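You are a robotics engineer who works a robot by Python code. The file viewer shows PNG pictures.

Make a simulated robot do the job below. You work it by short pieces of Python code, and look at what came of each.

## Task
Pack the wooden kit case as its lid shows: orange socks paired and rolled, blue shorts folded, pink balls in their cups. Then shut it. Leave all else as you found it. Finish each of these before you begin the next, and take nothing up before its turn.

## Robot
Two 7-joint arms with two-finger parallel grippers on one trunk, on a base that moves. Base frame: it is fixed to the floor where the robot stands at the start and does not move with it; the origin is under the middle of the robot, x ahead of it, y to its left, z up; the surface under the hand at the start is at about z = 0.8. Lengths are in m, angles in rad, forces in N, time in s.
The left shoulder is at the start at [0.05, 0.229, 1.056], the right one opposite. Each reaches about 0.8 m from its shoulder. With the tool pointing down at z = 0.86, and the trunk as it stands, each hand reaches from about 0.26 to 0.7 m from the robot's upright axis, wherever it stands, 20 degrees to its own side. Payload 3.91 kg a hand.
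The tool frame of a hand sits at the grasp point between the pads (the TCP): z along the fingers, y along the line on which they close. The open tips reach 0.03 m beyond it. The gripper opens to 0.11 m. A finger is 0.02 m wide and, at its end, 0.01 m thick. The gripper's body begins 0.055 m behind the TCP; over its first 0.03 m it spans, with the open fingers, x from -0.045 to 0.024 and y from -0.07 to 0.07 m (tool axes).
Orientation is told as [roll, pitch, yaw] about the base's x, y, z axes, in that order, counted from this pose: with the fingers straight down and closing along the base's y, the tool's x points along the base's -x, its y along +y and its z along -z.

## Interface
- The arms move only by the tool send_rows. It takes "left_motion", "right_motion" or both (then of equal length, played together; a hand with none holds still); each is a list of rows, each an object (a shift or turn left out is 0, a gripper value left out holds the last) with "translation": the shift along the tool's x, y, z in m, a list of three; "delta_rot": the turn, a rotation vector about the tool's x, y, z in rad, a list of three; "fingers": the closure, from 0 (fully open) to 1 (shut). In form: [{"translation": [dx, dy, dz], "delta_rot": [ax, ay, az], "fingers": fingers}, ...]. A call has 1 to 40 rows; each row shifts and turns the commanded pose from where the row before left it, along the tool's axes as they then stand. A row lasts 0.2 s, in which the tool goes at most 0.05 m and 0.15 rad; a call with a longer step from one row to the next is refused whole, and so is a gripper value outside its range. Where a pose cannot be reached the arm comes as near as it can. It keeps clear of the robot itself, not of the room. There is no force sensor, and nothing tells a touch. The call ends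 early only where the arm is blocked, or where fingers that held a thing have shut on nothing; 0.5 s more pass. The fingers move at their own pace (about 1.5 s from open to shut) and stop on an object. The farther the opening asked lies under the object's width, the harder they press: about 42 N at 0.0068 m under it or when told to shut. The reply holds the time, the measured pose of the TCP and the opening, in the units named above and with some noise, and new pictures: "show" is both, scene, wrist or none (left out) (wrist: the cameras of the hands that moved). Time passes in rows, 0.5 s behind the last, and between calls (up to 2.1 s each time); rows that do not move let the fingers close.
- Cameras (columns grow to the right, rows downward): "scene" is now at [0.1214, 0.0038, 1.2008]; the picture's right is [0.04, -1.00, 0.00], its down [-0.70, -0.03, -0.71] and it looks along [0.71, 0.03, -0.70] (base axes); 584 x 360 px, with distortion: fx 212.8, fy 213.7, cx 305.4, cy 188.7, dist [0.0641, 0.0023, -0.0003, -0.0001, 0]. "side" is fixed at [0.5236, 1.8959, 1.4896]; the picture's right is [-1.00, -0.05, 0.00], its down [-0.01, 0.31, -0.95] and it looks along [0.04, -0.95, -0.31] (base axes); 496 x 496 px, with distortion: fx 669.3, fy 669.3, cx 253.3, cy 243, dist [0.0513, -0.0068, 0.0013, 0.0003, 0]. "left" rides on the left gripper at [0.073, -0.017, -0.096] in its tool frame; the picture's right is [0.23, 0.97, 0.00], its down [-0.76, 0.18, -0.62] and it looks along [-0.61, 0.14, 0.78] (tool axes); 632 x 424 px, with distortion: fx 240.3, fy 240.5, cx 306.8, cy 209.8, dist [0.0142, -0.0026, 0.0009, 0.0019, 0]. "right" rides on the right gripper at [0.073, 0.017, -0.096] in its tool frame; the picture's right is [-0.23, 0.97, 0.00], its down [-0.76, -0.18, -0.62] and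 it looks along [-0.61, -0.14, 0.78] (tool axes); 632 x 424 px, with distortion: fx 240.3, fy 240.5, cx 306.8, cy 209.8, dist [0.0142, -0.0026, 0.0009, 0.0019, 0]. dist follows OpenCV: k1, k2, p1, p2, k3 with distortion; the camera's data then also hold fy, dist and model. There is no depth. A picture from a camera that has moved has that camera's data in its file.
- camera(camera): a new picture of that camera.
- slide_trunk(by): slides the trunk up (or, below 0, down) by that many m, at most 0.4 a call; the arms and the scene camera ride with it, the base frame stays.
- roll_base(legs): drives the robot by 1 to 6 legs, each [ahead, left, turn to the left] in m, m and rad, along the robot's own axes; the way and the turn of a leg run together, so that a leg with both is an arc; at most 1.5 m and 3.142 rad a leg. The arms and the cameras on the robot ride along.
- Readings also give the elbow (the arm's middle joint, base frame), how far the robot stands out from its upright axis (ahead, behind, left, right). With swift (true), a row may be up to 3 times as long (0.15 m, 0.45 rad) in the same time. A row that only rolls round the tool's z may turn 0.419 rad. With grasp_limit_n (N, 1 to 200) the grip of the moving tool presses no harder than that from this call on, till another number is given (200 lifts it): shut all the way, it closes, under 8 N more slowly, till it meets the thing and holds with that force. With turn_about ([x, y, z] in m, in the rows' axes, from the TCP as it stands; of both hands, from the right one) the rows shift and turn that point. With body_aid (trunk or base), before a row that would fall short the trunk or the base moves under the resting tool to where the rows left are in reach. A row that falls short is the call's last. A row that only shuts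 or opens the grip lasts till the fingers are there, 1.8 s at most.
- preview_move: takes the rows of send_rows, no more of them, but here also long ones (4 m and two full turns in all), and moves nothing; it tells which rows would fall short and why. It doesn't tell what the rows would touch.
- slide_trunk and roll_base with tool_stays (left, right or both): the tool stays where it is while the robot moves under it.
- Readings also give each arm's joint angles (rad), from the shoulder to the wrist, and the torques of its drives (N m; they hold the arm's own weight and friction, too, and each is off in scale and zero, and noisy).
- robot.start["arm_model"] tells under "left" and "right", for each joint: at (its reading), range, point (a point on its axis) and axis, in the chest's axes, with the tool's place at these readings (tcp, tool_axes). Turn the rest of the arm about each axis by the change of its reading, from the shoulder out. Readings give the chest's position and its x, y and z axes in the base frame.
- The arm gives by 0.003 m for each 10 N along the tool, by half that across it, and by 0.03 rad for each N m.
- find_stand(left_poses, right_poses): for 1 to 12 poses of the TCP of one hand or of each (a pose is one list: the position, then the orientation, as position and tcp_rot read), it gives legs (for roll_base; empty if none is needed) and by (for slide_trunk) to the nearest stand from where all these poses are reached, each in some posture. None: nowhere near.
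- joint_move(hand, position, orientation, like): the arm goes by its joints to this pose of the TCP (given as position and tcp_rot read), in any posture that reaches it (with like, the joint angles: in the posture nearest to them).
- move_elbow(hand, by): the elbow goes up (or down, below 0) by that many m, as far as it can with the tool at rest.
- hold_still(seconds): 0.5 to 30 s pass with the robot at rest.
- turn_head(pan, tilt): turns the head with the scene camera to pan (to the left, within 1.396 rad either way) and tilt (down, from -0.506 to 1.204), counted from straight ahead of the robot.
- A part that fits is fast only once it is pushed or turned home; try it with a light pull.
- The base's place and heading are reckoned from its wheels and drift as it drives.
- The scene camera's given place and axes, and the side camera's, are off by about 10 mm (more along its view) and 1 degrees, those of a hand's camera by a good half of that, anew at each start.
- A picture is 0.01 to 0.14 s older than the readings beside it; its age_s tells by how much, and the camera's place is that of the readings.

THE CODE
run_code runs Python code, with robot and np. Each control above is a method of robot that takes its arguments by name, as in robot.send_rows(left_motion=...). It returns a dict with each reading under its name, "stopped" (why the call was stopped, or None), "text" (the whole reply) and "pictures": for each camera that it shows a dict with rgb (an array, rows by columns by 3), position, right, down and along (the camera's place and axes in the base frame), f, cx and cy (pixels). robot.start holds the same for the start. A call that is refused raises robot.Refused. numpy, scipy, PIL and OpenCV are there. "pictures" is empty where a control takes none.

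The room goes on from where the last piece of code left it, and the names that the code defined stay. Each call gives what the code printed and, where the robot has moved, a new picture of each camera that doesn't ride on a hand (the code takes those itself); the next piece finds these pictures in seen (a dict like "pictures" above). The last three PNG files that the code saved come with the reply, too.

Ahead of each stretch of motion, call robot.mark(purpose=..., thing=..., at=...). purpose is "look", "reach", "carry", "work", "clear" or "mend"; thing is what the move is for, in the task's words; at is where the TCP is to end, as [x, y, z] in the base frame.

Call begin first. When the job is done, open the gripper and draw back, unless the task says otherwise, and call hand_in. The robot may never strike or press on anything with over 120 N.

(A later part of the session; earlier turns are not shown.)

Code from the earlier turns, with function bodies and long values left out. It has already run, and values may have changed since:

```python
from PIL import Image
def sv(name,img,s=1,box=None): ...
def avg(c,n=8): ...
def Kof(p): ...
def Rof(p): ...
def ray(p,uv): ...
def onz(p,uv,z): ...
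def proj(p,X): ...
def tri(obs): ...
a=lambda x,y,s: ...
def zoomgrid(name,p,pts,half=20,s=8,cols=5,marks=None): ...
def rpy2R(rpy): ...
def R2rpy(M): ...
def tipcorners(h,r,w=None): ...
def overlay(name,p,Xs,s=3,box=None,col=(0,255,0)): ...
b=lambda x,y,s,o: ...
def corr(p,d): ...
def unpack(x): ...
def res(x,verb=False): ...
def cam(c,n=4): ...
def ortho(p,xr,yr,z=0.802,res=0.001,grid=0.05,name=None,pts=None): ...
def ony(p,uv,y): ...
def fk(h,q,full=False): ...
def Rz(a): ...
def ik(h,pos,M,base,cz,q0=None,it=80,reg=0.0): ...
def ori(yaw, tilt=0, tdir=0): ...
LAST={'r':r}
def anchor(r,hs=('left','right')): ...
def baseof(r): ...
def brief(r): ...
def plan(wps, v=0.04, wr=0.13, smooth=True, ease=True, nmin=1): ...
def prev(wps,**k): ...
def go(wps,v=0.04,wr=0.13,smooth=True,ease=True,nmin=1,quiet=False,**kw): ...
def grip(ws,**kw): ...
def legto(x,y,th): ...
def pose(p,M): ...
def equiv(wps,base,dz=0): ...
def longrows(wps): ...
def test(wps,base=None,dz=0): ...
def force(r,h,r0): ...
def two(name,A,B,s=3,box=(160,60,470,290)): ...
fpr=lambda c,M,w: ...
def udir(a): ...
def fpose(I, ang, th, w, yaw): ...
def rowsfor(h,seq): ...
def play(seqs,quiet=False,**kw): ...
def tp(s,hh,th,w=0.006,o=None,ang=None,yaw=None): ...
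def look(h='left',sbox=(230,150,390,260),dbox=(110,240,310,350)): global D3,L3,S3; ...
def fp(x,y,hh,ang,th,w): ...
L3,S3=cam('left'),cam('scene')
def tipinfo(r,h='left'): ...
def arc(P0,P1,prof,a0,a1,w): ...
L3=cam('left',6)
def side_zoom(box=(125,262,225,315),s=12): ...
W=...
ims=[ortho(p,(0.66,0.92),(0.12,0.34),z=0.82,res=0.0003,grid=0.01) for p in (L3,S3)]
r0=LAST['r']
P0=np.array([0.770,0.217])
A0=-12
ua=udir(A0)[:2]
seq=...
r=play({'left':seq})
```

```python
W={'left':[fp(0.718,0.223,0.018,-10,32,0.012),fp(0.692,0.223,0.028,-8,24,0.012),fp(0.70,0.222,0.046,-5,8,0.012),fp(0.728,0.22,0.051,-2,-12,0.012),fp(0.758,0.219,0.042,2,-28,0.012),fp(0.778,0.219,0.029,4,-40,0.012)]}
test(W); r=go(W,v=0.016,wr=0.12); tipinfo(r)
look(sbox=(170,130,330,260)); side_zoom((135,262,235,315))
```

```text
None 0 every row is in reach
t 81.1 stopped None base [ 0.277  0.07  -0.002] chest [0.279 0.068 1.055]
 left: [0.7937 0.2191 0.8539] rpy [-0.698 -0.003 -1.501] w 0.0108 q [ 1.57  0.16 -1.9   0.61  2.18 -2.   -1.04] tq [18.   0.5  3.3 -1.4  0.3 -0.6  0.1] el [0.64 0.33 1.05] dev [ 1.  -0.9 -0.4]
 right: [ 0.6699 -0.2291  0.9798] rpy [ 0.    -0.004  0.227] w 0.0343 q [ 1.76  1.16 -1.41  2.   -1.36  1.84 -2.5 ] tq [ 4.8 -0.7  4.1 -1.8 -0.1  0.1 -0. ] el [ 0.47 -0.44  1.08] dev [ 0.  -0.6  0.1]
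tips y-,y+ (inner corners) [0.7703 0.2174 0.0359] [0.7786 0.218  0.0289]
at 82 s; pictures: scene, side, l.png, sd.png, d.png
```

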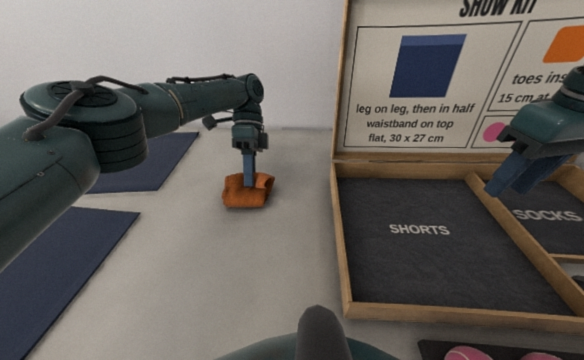

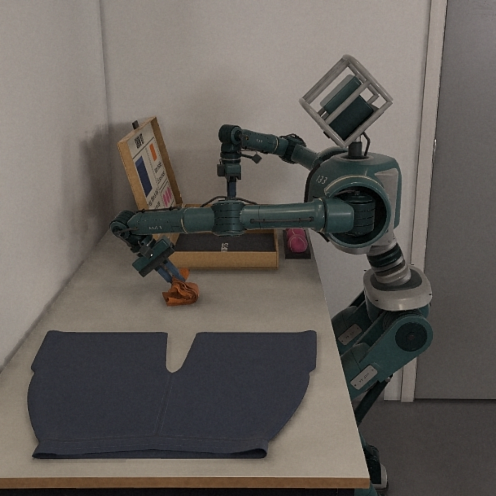

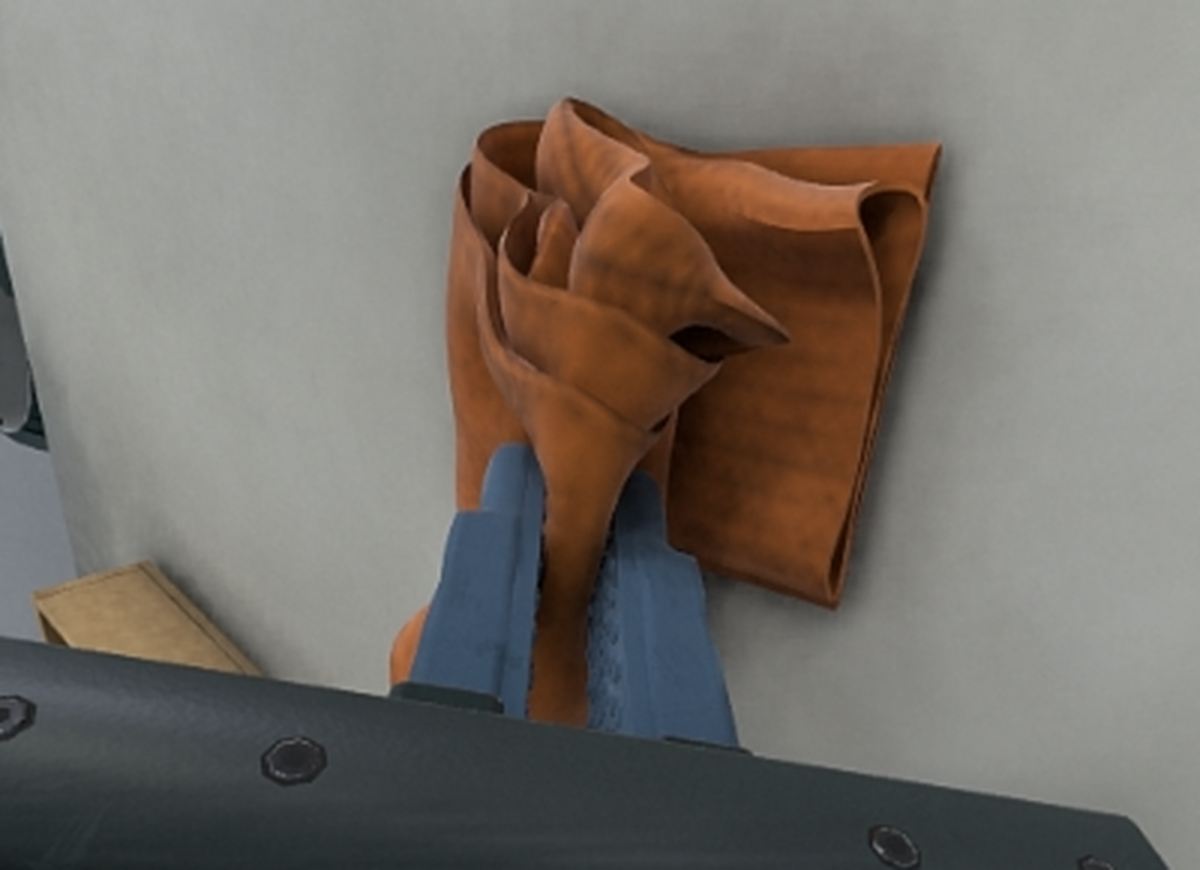

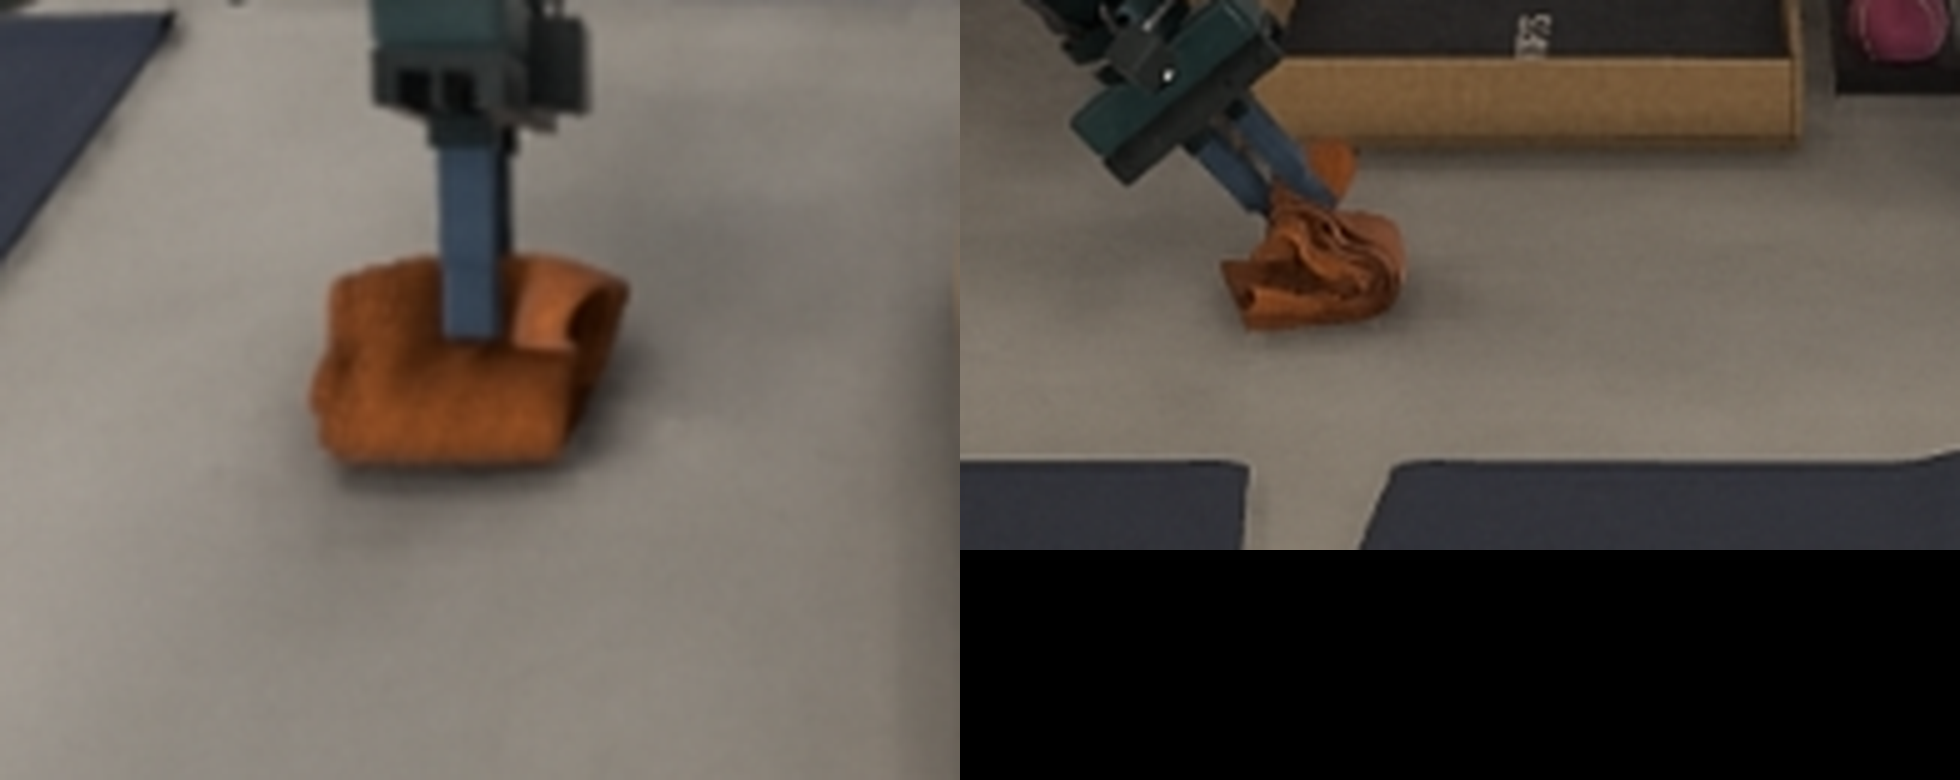

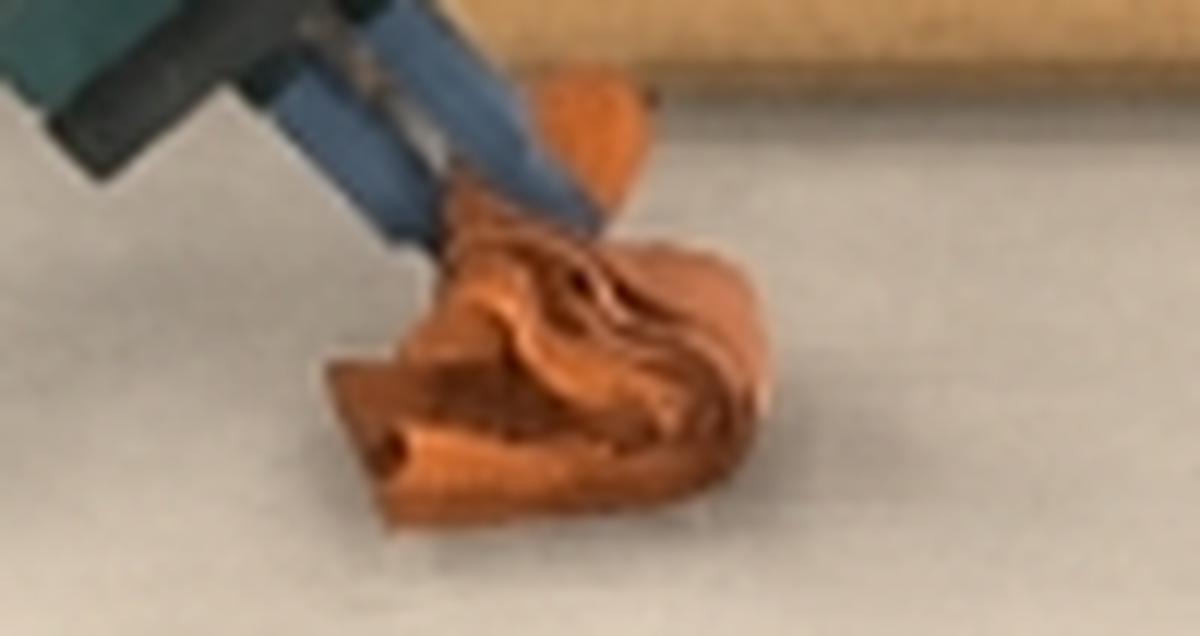

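```python
r=go({'left':[fp(0.783,0.221,0.022,6,-39,0.012)]},v=0.006,quiet=True)
robot.mark(purpose="clear",thing="orange socks, rolled",at=[0.76,0.26,0.93])
seq=[(*fp(0.783+dx,0.221,0.022,6,th,w),w) for w,dx,th in ((0.022,0.001,-38),(0.032,0.003,-37),(0.04,0.006,-35))]
r=play({'left':seq},quiet=True)
W={'left':[(*fp(0.81,0.224,0.052,6,-29,0.04),0.04),(*fp(0.81,0.23,0.088,4,-10,0.045),0.05),(*fp(0.785,0.26,0.10,0,0,0.05),0.05)]}
test(W); r=go(W,v=0.03)
look(sbox=(170,130,330,260))
ims=[ortho(p,(0.66,0.88),(0.12,0.34),z=0.82,res=0.0003,grid=0.01) for p in (L3,S3)]
Image.fromarray(np.hstack(ims)).save('o.png')
```

```text
None 0 every row is in reach
t 85.9 stopped None base [ 0.277  0.07  -0.002] chest [0.279 0.068 1.056]
 left: [0.7606 0.2595 0.9288] rpy [ 0.     0.002 -1.572] w 0.0504 q [ 1.97  0.69 -1.92  1.67  1.86 -1.46 -0.67] tq [13.6 -1.8  5.9 -2.3  0.2 -0.1  0. ] el [0.56 0.48 1.15] dev [ 0.6 -0.5  0.3]
 right: [ 0.6698 -0.229   0.9799] rpy [ 0.    -0.004  0.227] w 0.0343 q [ 1.76  1.16 -1.41  2.   -1.36  1.84 -2.5 ] tq [ 4.7 -0.7  4.1 -1.1 -0.1  0.2  0. ] el [ 0.47 -0.44  1.09] dev [-0.1 -0.5  0.2]
at 86 s; pictures: scene, side, l.png, sd.png, o.png
```

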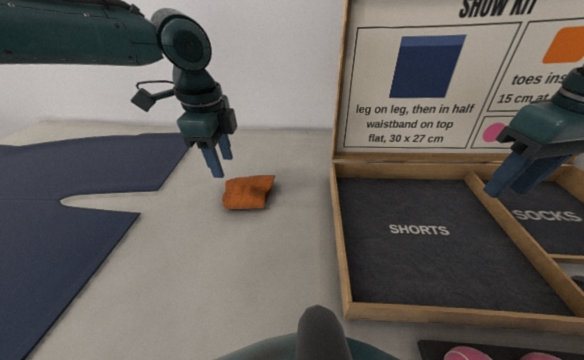

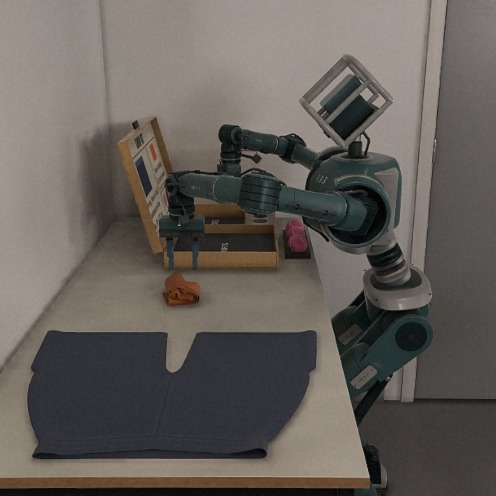

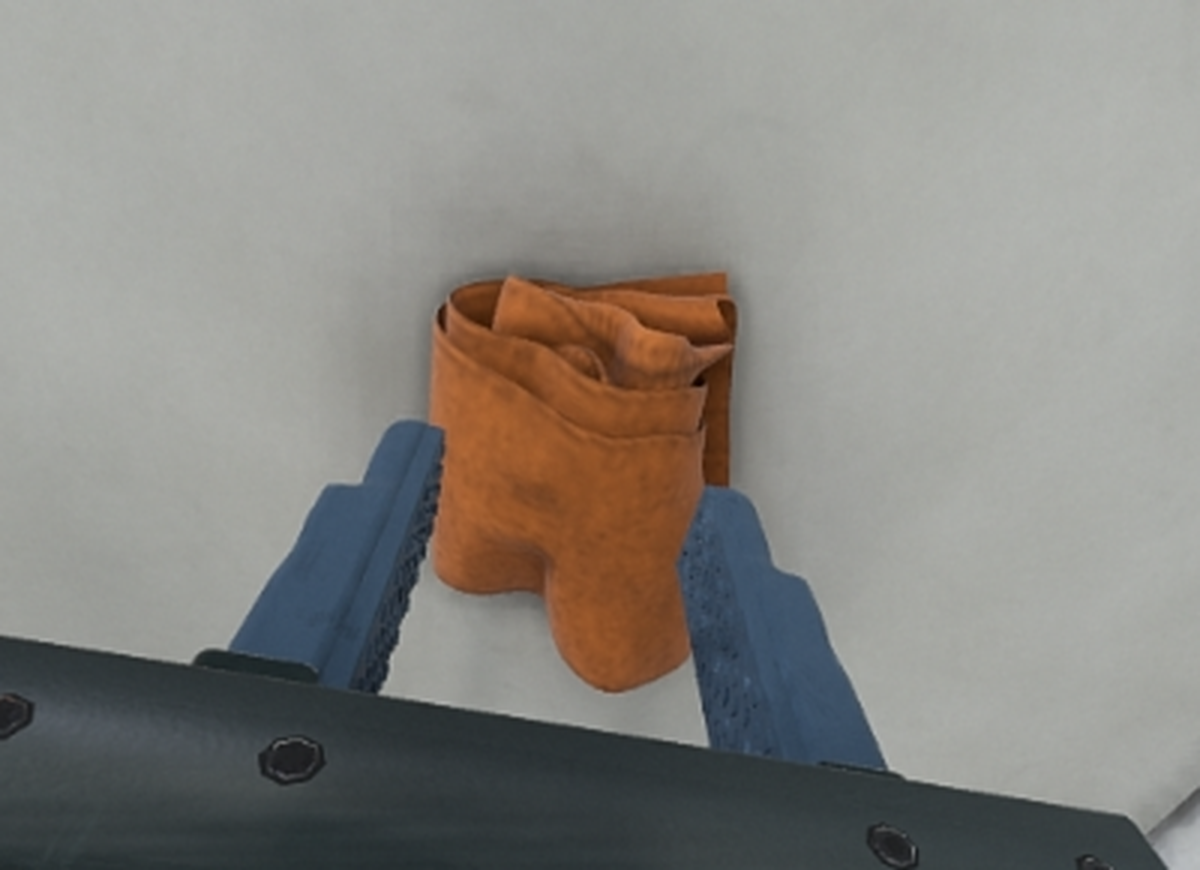

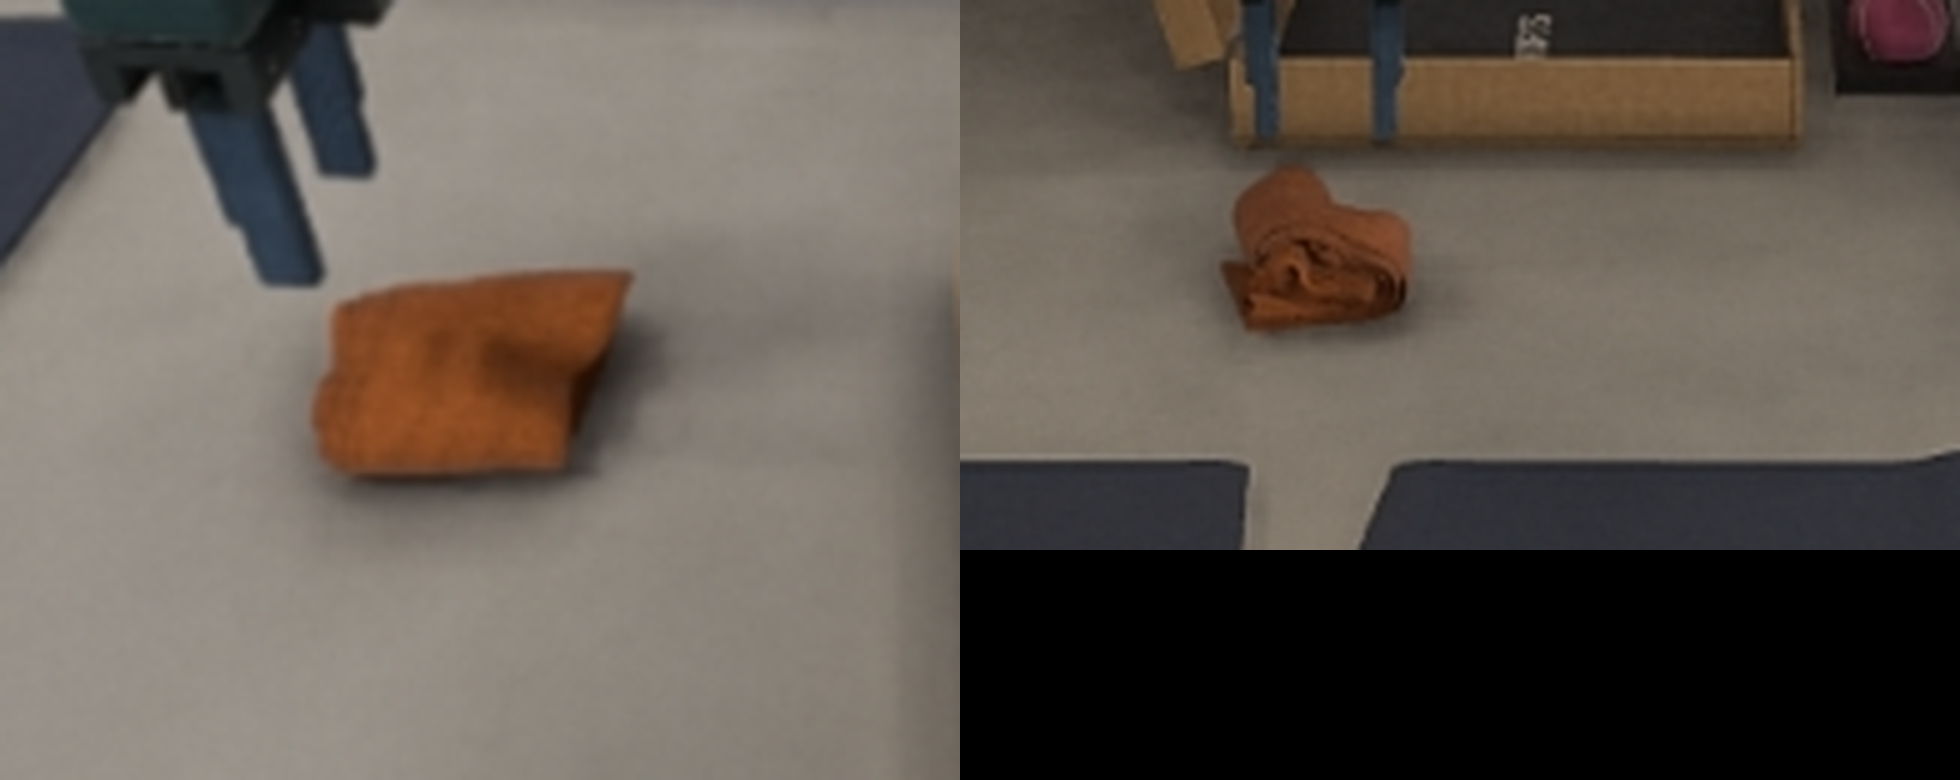

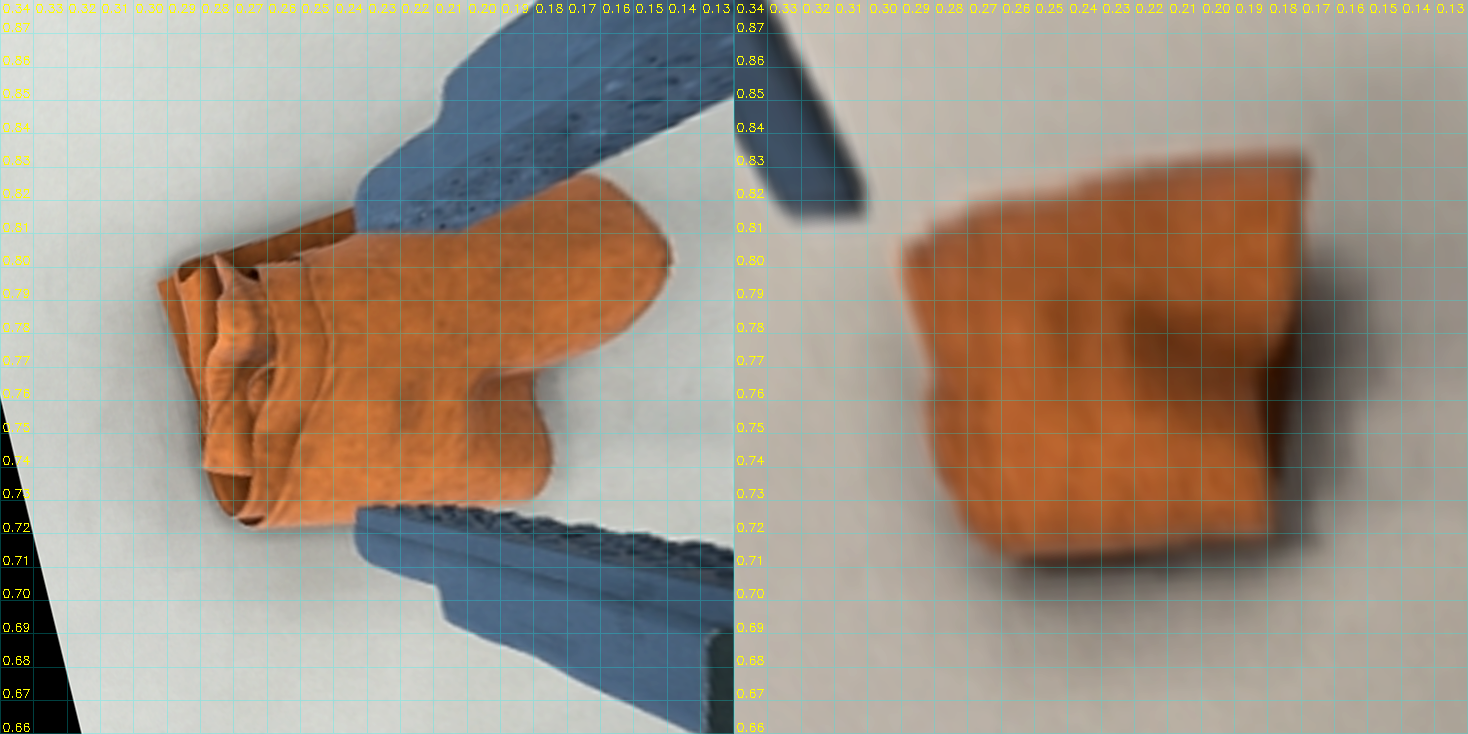

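```python
P0=np.array([0.774,0.229]); A0=5
robot.mark(purpose="reach",thing="orange socks, rolled",at=[0.735,0.226,0.84])
pr,Mr=fp(*P0,0.075,A0,12,0.07)
W={'left':[((0.68,0.42,0.99),ori(-90),0.05),((0.63,0.52,1.0),ori(-90),0.05),((0.63,0.52,1.0),ori(-90),0.05)],
   'right':[((0.69,-0.05,0.99),ori(-35,4,0),0.07),((0.72,0.16,0.965),ori(-75,10,A0),0.07),(pr,Mr,0.07)]}
test(W)
Wc={'right':[fp(*P0,0.013,A0,13,0.07),fp(0.755,0.227,0.013,A0,32,0.014),fp(0.74,0.2,0.16,0,22,0.014),fp(0.76,-0.43,0.16,0,20,0.014),fp(0.73,-0.43,0.025,0,20,0.014)]}
r=go(W); test(Wc)
look('right',sbox=(170,130,330,260))
ims=[ortho(p,(0.66,0.88),(0.12,0.34),z=0.82,res=0.0003,grid=0.01) for p in (L3,)]
Image.fromarray(np.hstack(ims)).save('o.png')
```

```text
None 0 every row is in reach
t 90.3 stopped None base [ 0.277  0.07  -0.002] chest [0.279 0.068 1.056]
 left: [0.6303 0.5191 1.0004] rpy [ 0.002  0.003 -1.576] w 0.0504 q [ 2.26  1.49 -1.86  1.86  1.74 -1.94 -1.19] tq [ 6.6 -6.7  5.8 -1.1  0.1  0.   0.1] el [0.36 0.61 1.08] dev [ 0.3 -0.9  0.4]
 right: [0.7338 0.226  0.8958] rpy [ 0.208  0.001 -1.484] w 0.0703 q [ 1.71 -0.23 -1.66  1.18 -1.6   1.46 -0.24] tq [ 7.6  2.2  4.  -1.6 -0.2  0.2 -0. ] el [ 0.62 -0.07  1.09] dev [0.1 0.5 0.2]
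None 0 every row is in reach
at 90 s; pictures: scene, side, l.png, sd.png, o.png
```

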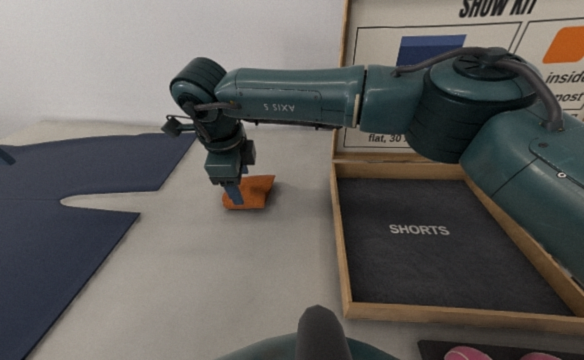

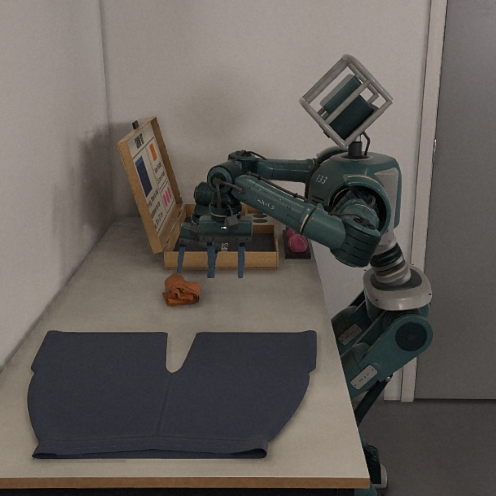

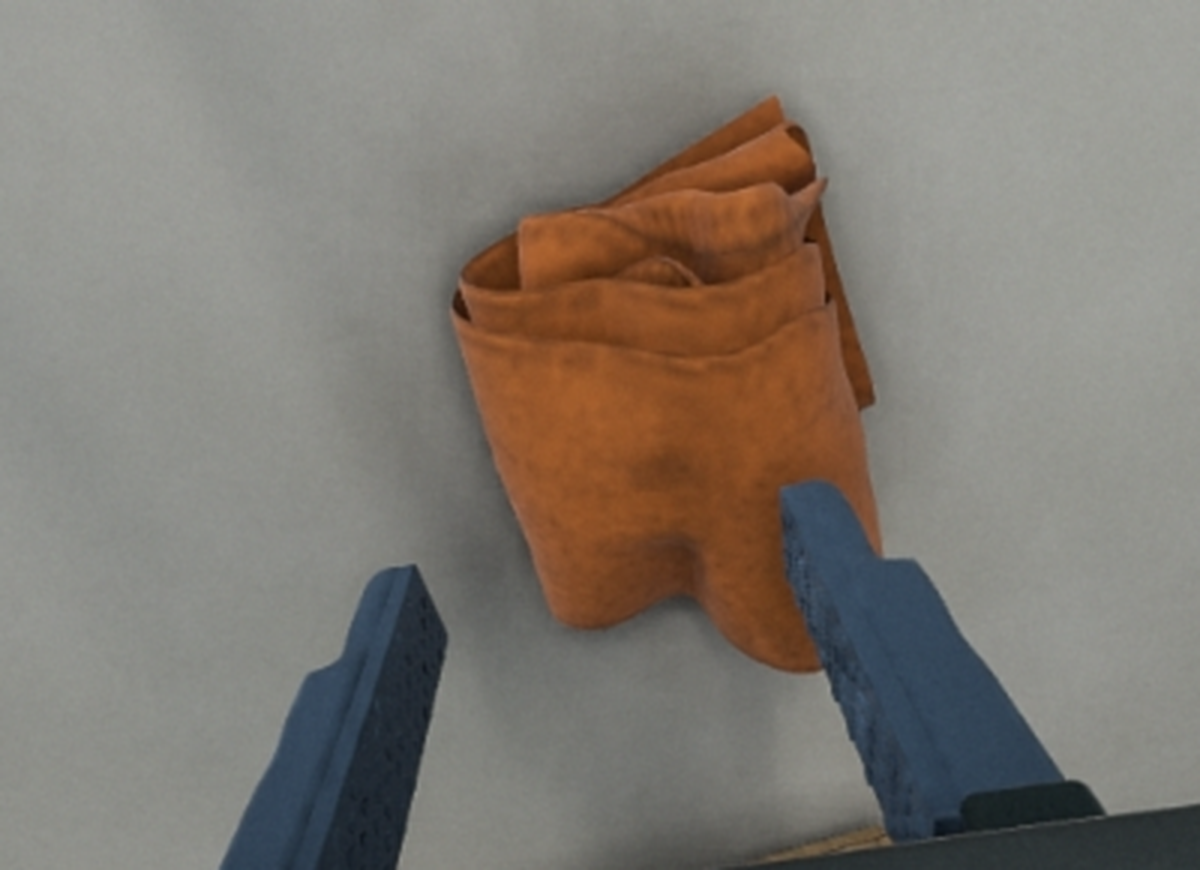

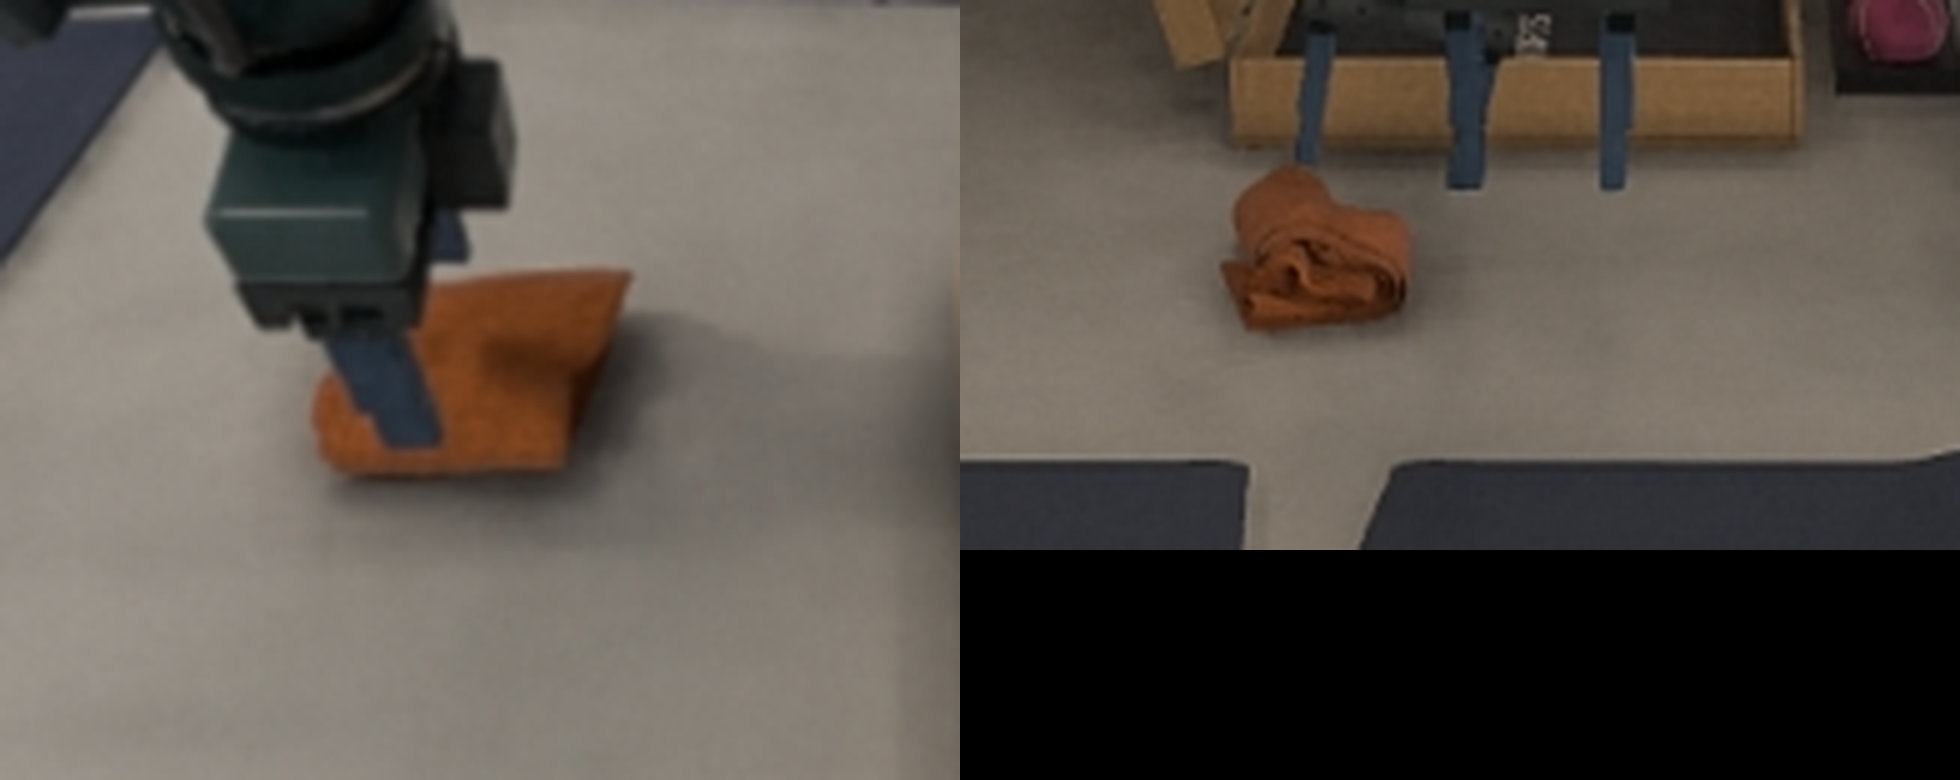

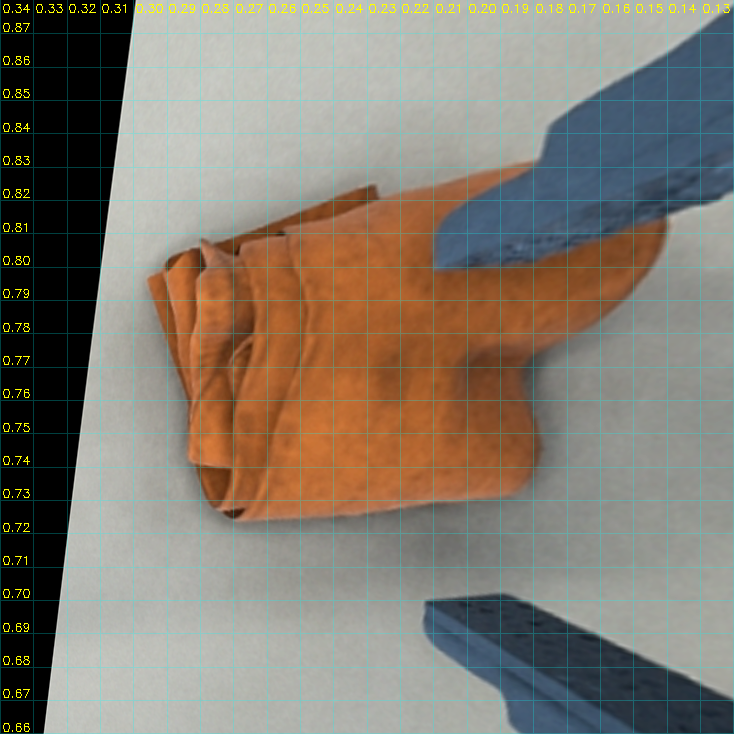

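```python
r0=LAST['r']
P0=np.array([0.777,0.235]); A0=5; ua=udir(A0)[:2]
r=go({'right':[(*fp(*P0,0.05,A0,14,0.066),0.066),(*fp(*P0,0.017,A0,15,0.066),0.066)]},v=0.014); print(force(r,'right',r0)); tipinfo(r,'right')
seq=[(*fp(*(P0-ua*d),0.017,A0,th,w),wc) for w,th,wc,d in [(0.057,16.5,0.064,0.002),(0.048,19,0.056,0.004),(0.039,22,0.047,0.006),(0.03,26,0.038,0.008),(0.023,30,0.029,0.01),(0.018,32,0.0,0.011),(0.016,32,0.0,0.012),(0.016,32,0.0,0.012)]]
r=play({'right':seq}); tipinfo(r,'right')
look('right',sbox=(170,130,330,260))
```

```text
t 91.9 stopped None base [ 0.277  0.07  -0.002] chest [0.278 0.068 1.057]
 left: [0.63   0.5189 1.0012] rpy [ 0.003  0.005 -1.576] w 0.0504 q [ 2.26  1.49 -1.86  1.86  1.74 -1.94 -1.19] tq [ 6.4 -6.6  6.  -0.8  0.   0.1  0. ] el [0.36 0.61 1.08] dev [ 0.  -1.1  1.2]
 right: [0.7382 0.2326 0.842 ] rpy [ 0.267  0.002 -1.483] w 0.066 q [ 1.63 -0.26 -1.75  1.18 -1.71  1.35 -0.19] tq [ 3.5 -0.3  1.3 -0.5  0.3  0.2  0. ] el [ 0.62 -0.06  1.07] dev [0.7 1.1 6.1]
[ 1.6536 -2.6659 10.2119]
tips y-,y+ (inner corners) [0.7144 0.2306 0.0059] [0.7778 0.2361 0.0233]
t 94.2 stopped None base [ 0.277  0.07  -0.002] chest [0.279 0.068 1.055]
 left: [0.6301 0.519  1.001 ] rpy [ 0.003  0.005 -1.576] w 0.0504 q [ 2.26  1.49 -1.86  1.86  1.74 -1.94 -1.19] tq [ 6.9 -6.8  5.8 -0.6  0.   0.   0.1] el [0.36 0.6  1.08] dev [ 0.1 -1.   1. ]
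 right: [0.7431 0.2334 0.8405] rpy [ 0.564  0.005 -1.484] w 0.0122 q [ 1.71 -0.25 -1.89  1.37 -1.96  1.26  0.1 ] tq [ 5.   2.7  2.4 -1.1  0.1  0.1 -0. ] el [ 0.62 -0.06  1.09] dev [0.6 1.4 3.8]
tips y-,y+ (inner corners) [0.7539 0.2345 0.0134] [0.7642 0.2353 0.0199]
at 94 s; pictures: scene, side, l.png, sd.png
```

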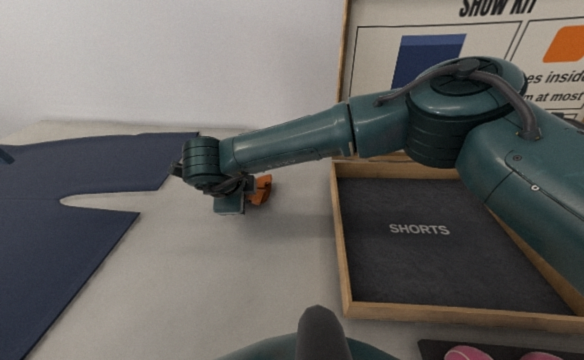

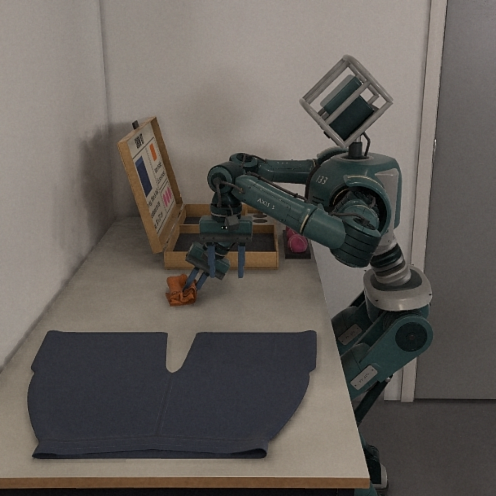

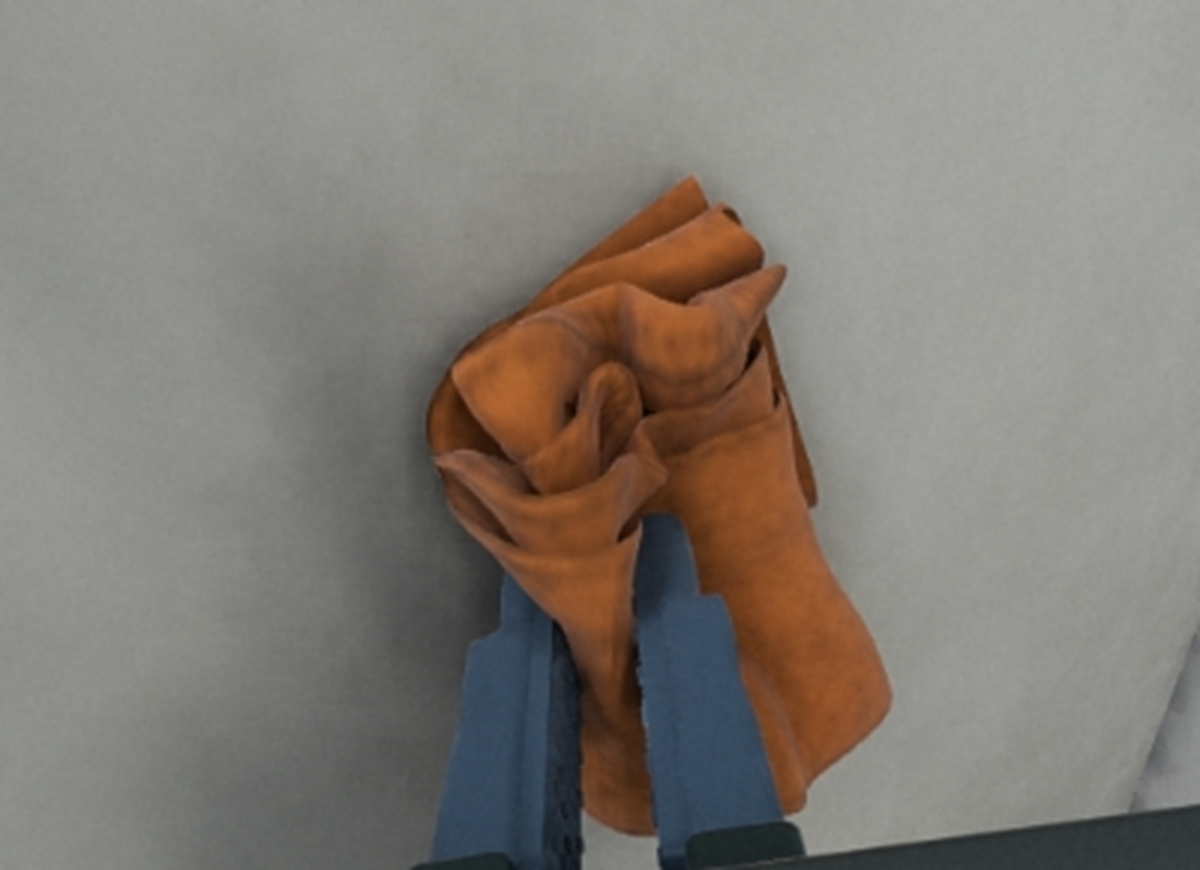

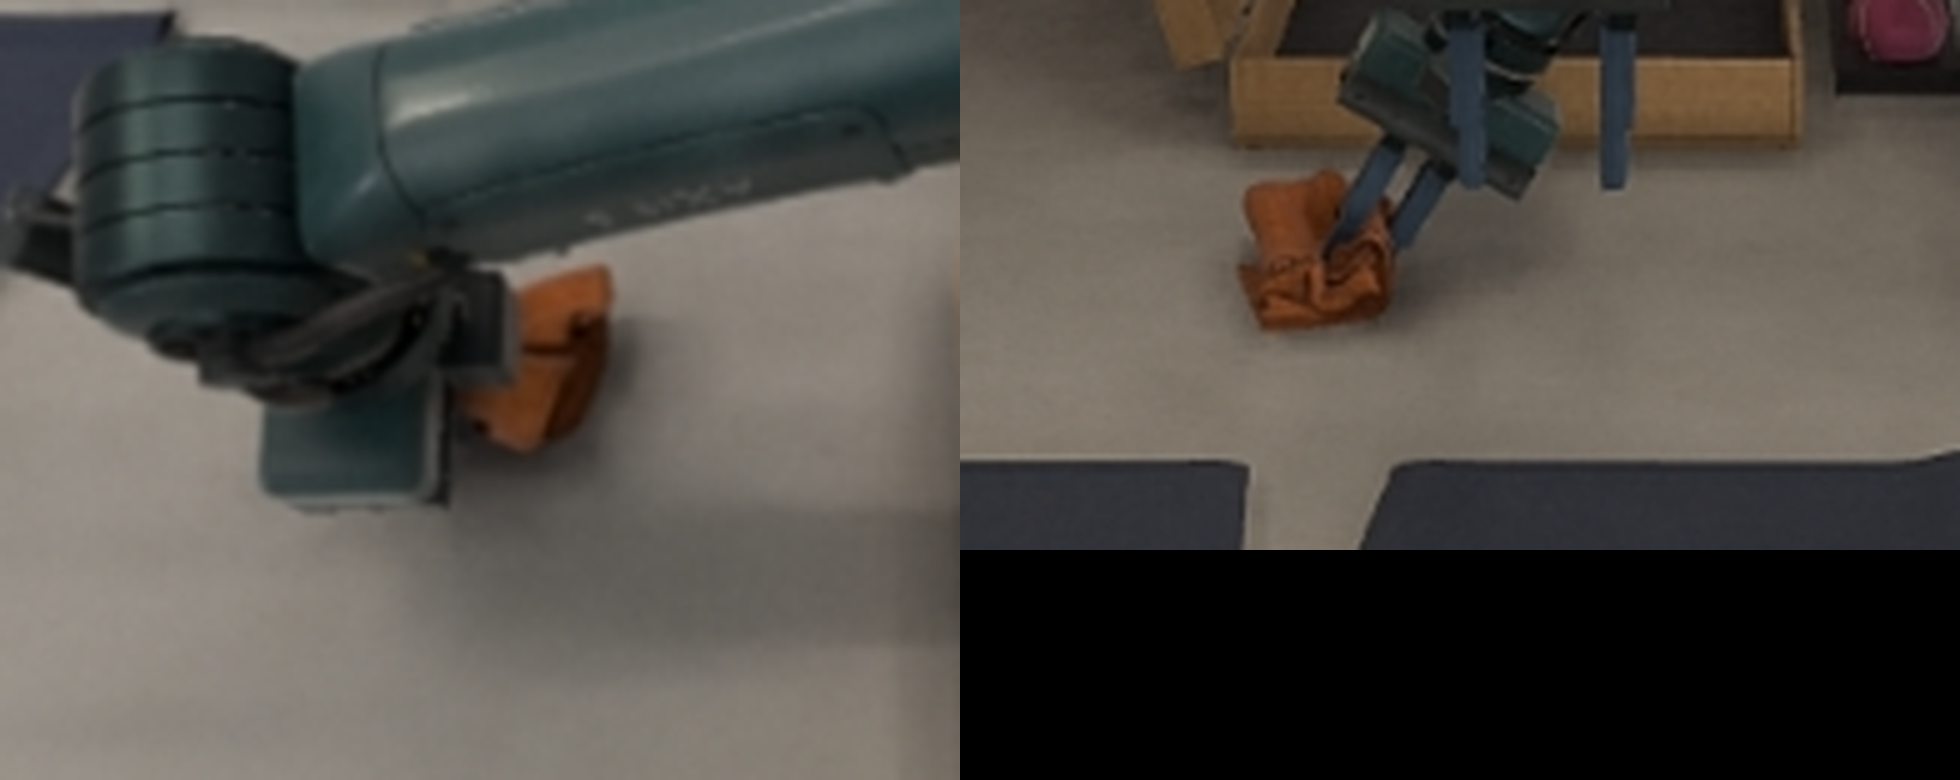

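```python
robot.mark(purpose="carry",thing="orange socks, rolled, into the SOCKS compartment",at=[0.73,-0.43,0.845])
W={'right':[fp(0.76,0.23,0.07,4,32,0.014),fp(0.755,0.15,0.155,3,32,0.014),fp(0.76,-0.10,0.17,2,30,0.014),fp(0.772,-0.36,0.165,1.5,26,0.014),fp(0.777,-0.428,0.135,1.5,24,0.014)]}
test(W); r=go(W,v=0.035); tipinfo(r,'right')
look('right',sbox=(420,110,584,260),dbox=(110,170,310,280))
ims=[ortho(p,(0.55,0.92),(-0.6,-0.25),z=0.808,res=0.0005,grid=0.02) for p in (L3,S3)]
Image.fromarray(np.hstack(ims)).save('o.png')
```

```text
None 0 every row is in reach
t 99.5 stopped None base [ 0.277  0.07  -0.002] chest [0.279 0.068 1.056]
 left: [0.6302 0.519  1.0001] rpy [ 0.002  0.003 -1.576] w 0.0504 q [ 2.26  1.49 -1.86  1.86  1.74 -1.94 -1.19] tq [ 7.1 -7.3  5.6 -1.1  0.   0.  -0.1] el [0.36 0.6  1.08] dev [ 0.2 -1.   0.1]
 right: [ 0.7591 -0.4282  0.9575] rpy [ 0.421  0.002 -1.544] w 0.0118 q [ 1.91  1.44 -1.71  1.62 -1.58  1.35 -1.41] tq [ 3.5 -3.8  4.5 -0.5 -0.1 -0.2  0. ] el [ 0.39 -0.46  1.07] dev [ 0.7  0.3 -0.6]
tips y-,y+ (inner corners) [ 0.766  -0.428   0.1292] [ 0.7767 -0.4277  0.134 ]
at 102 s; pictures: scene, side, l.png, sd.png, o.png
```

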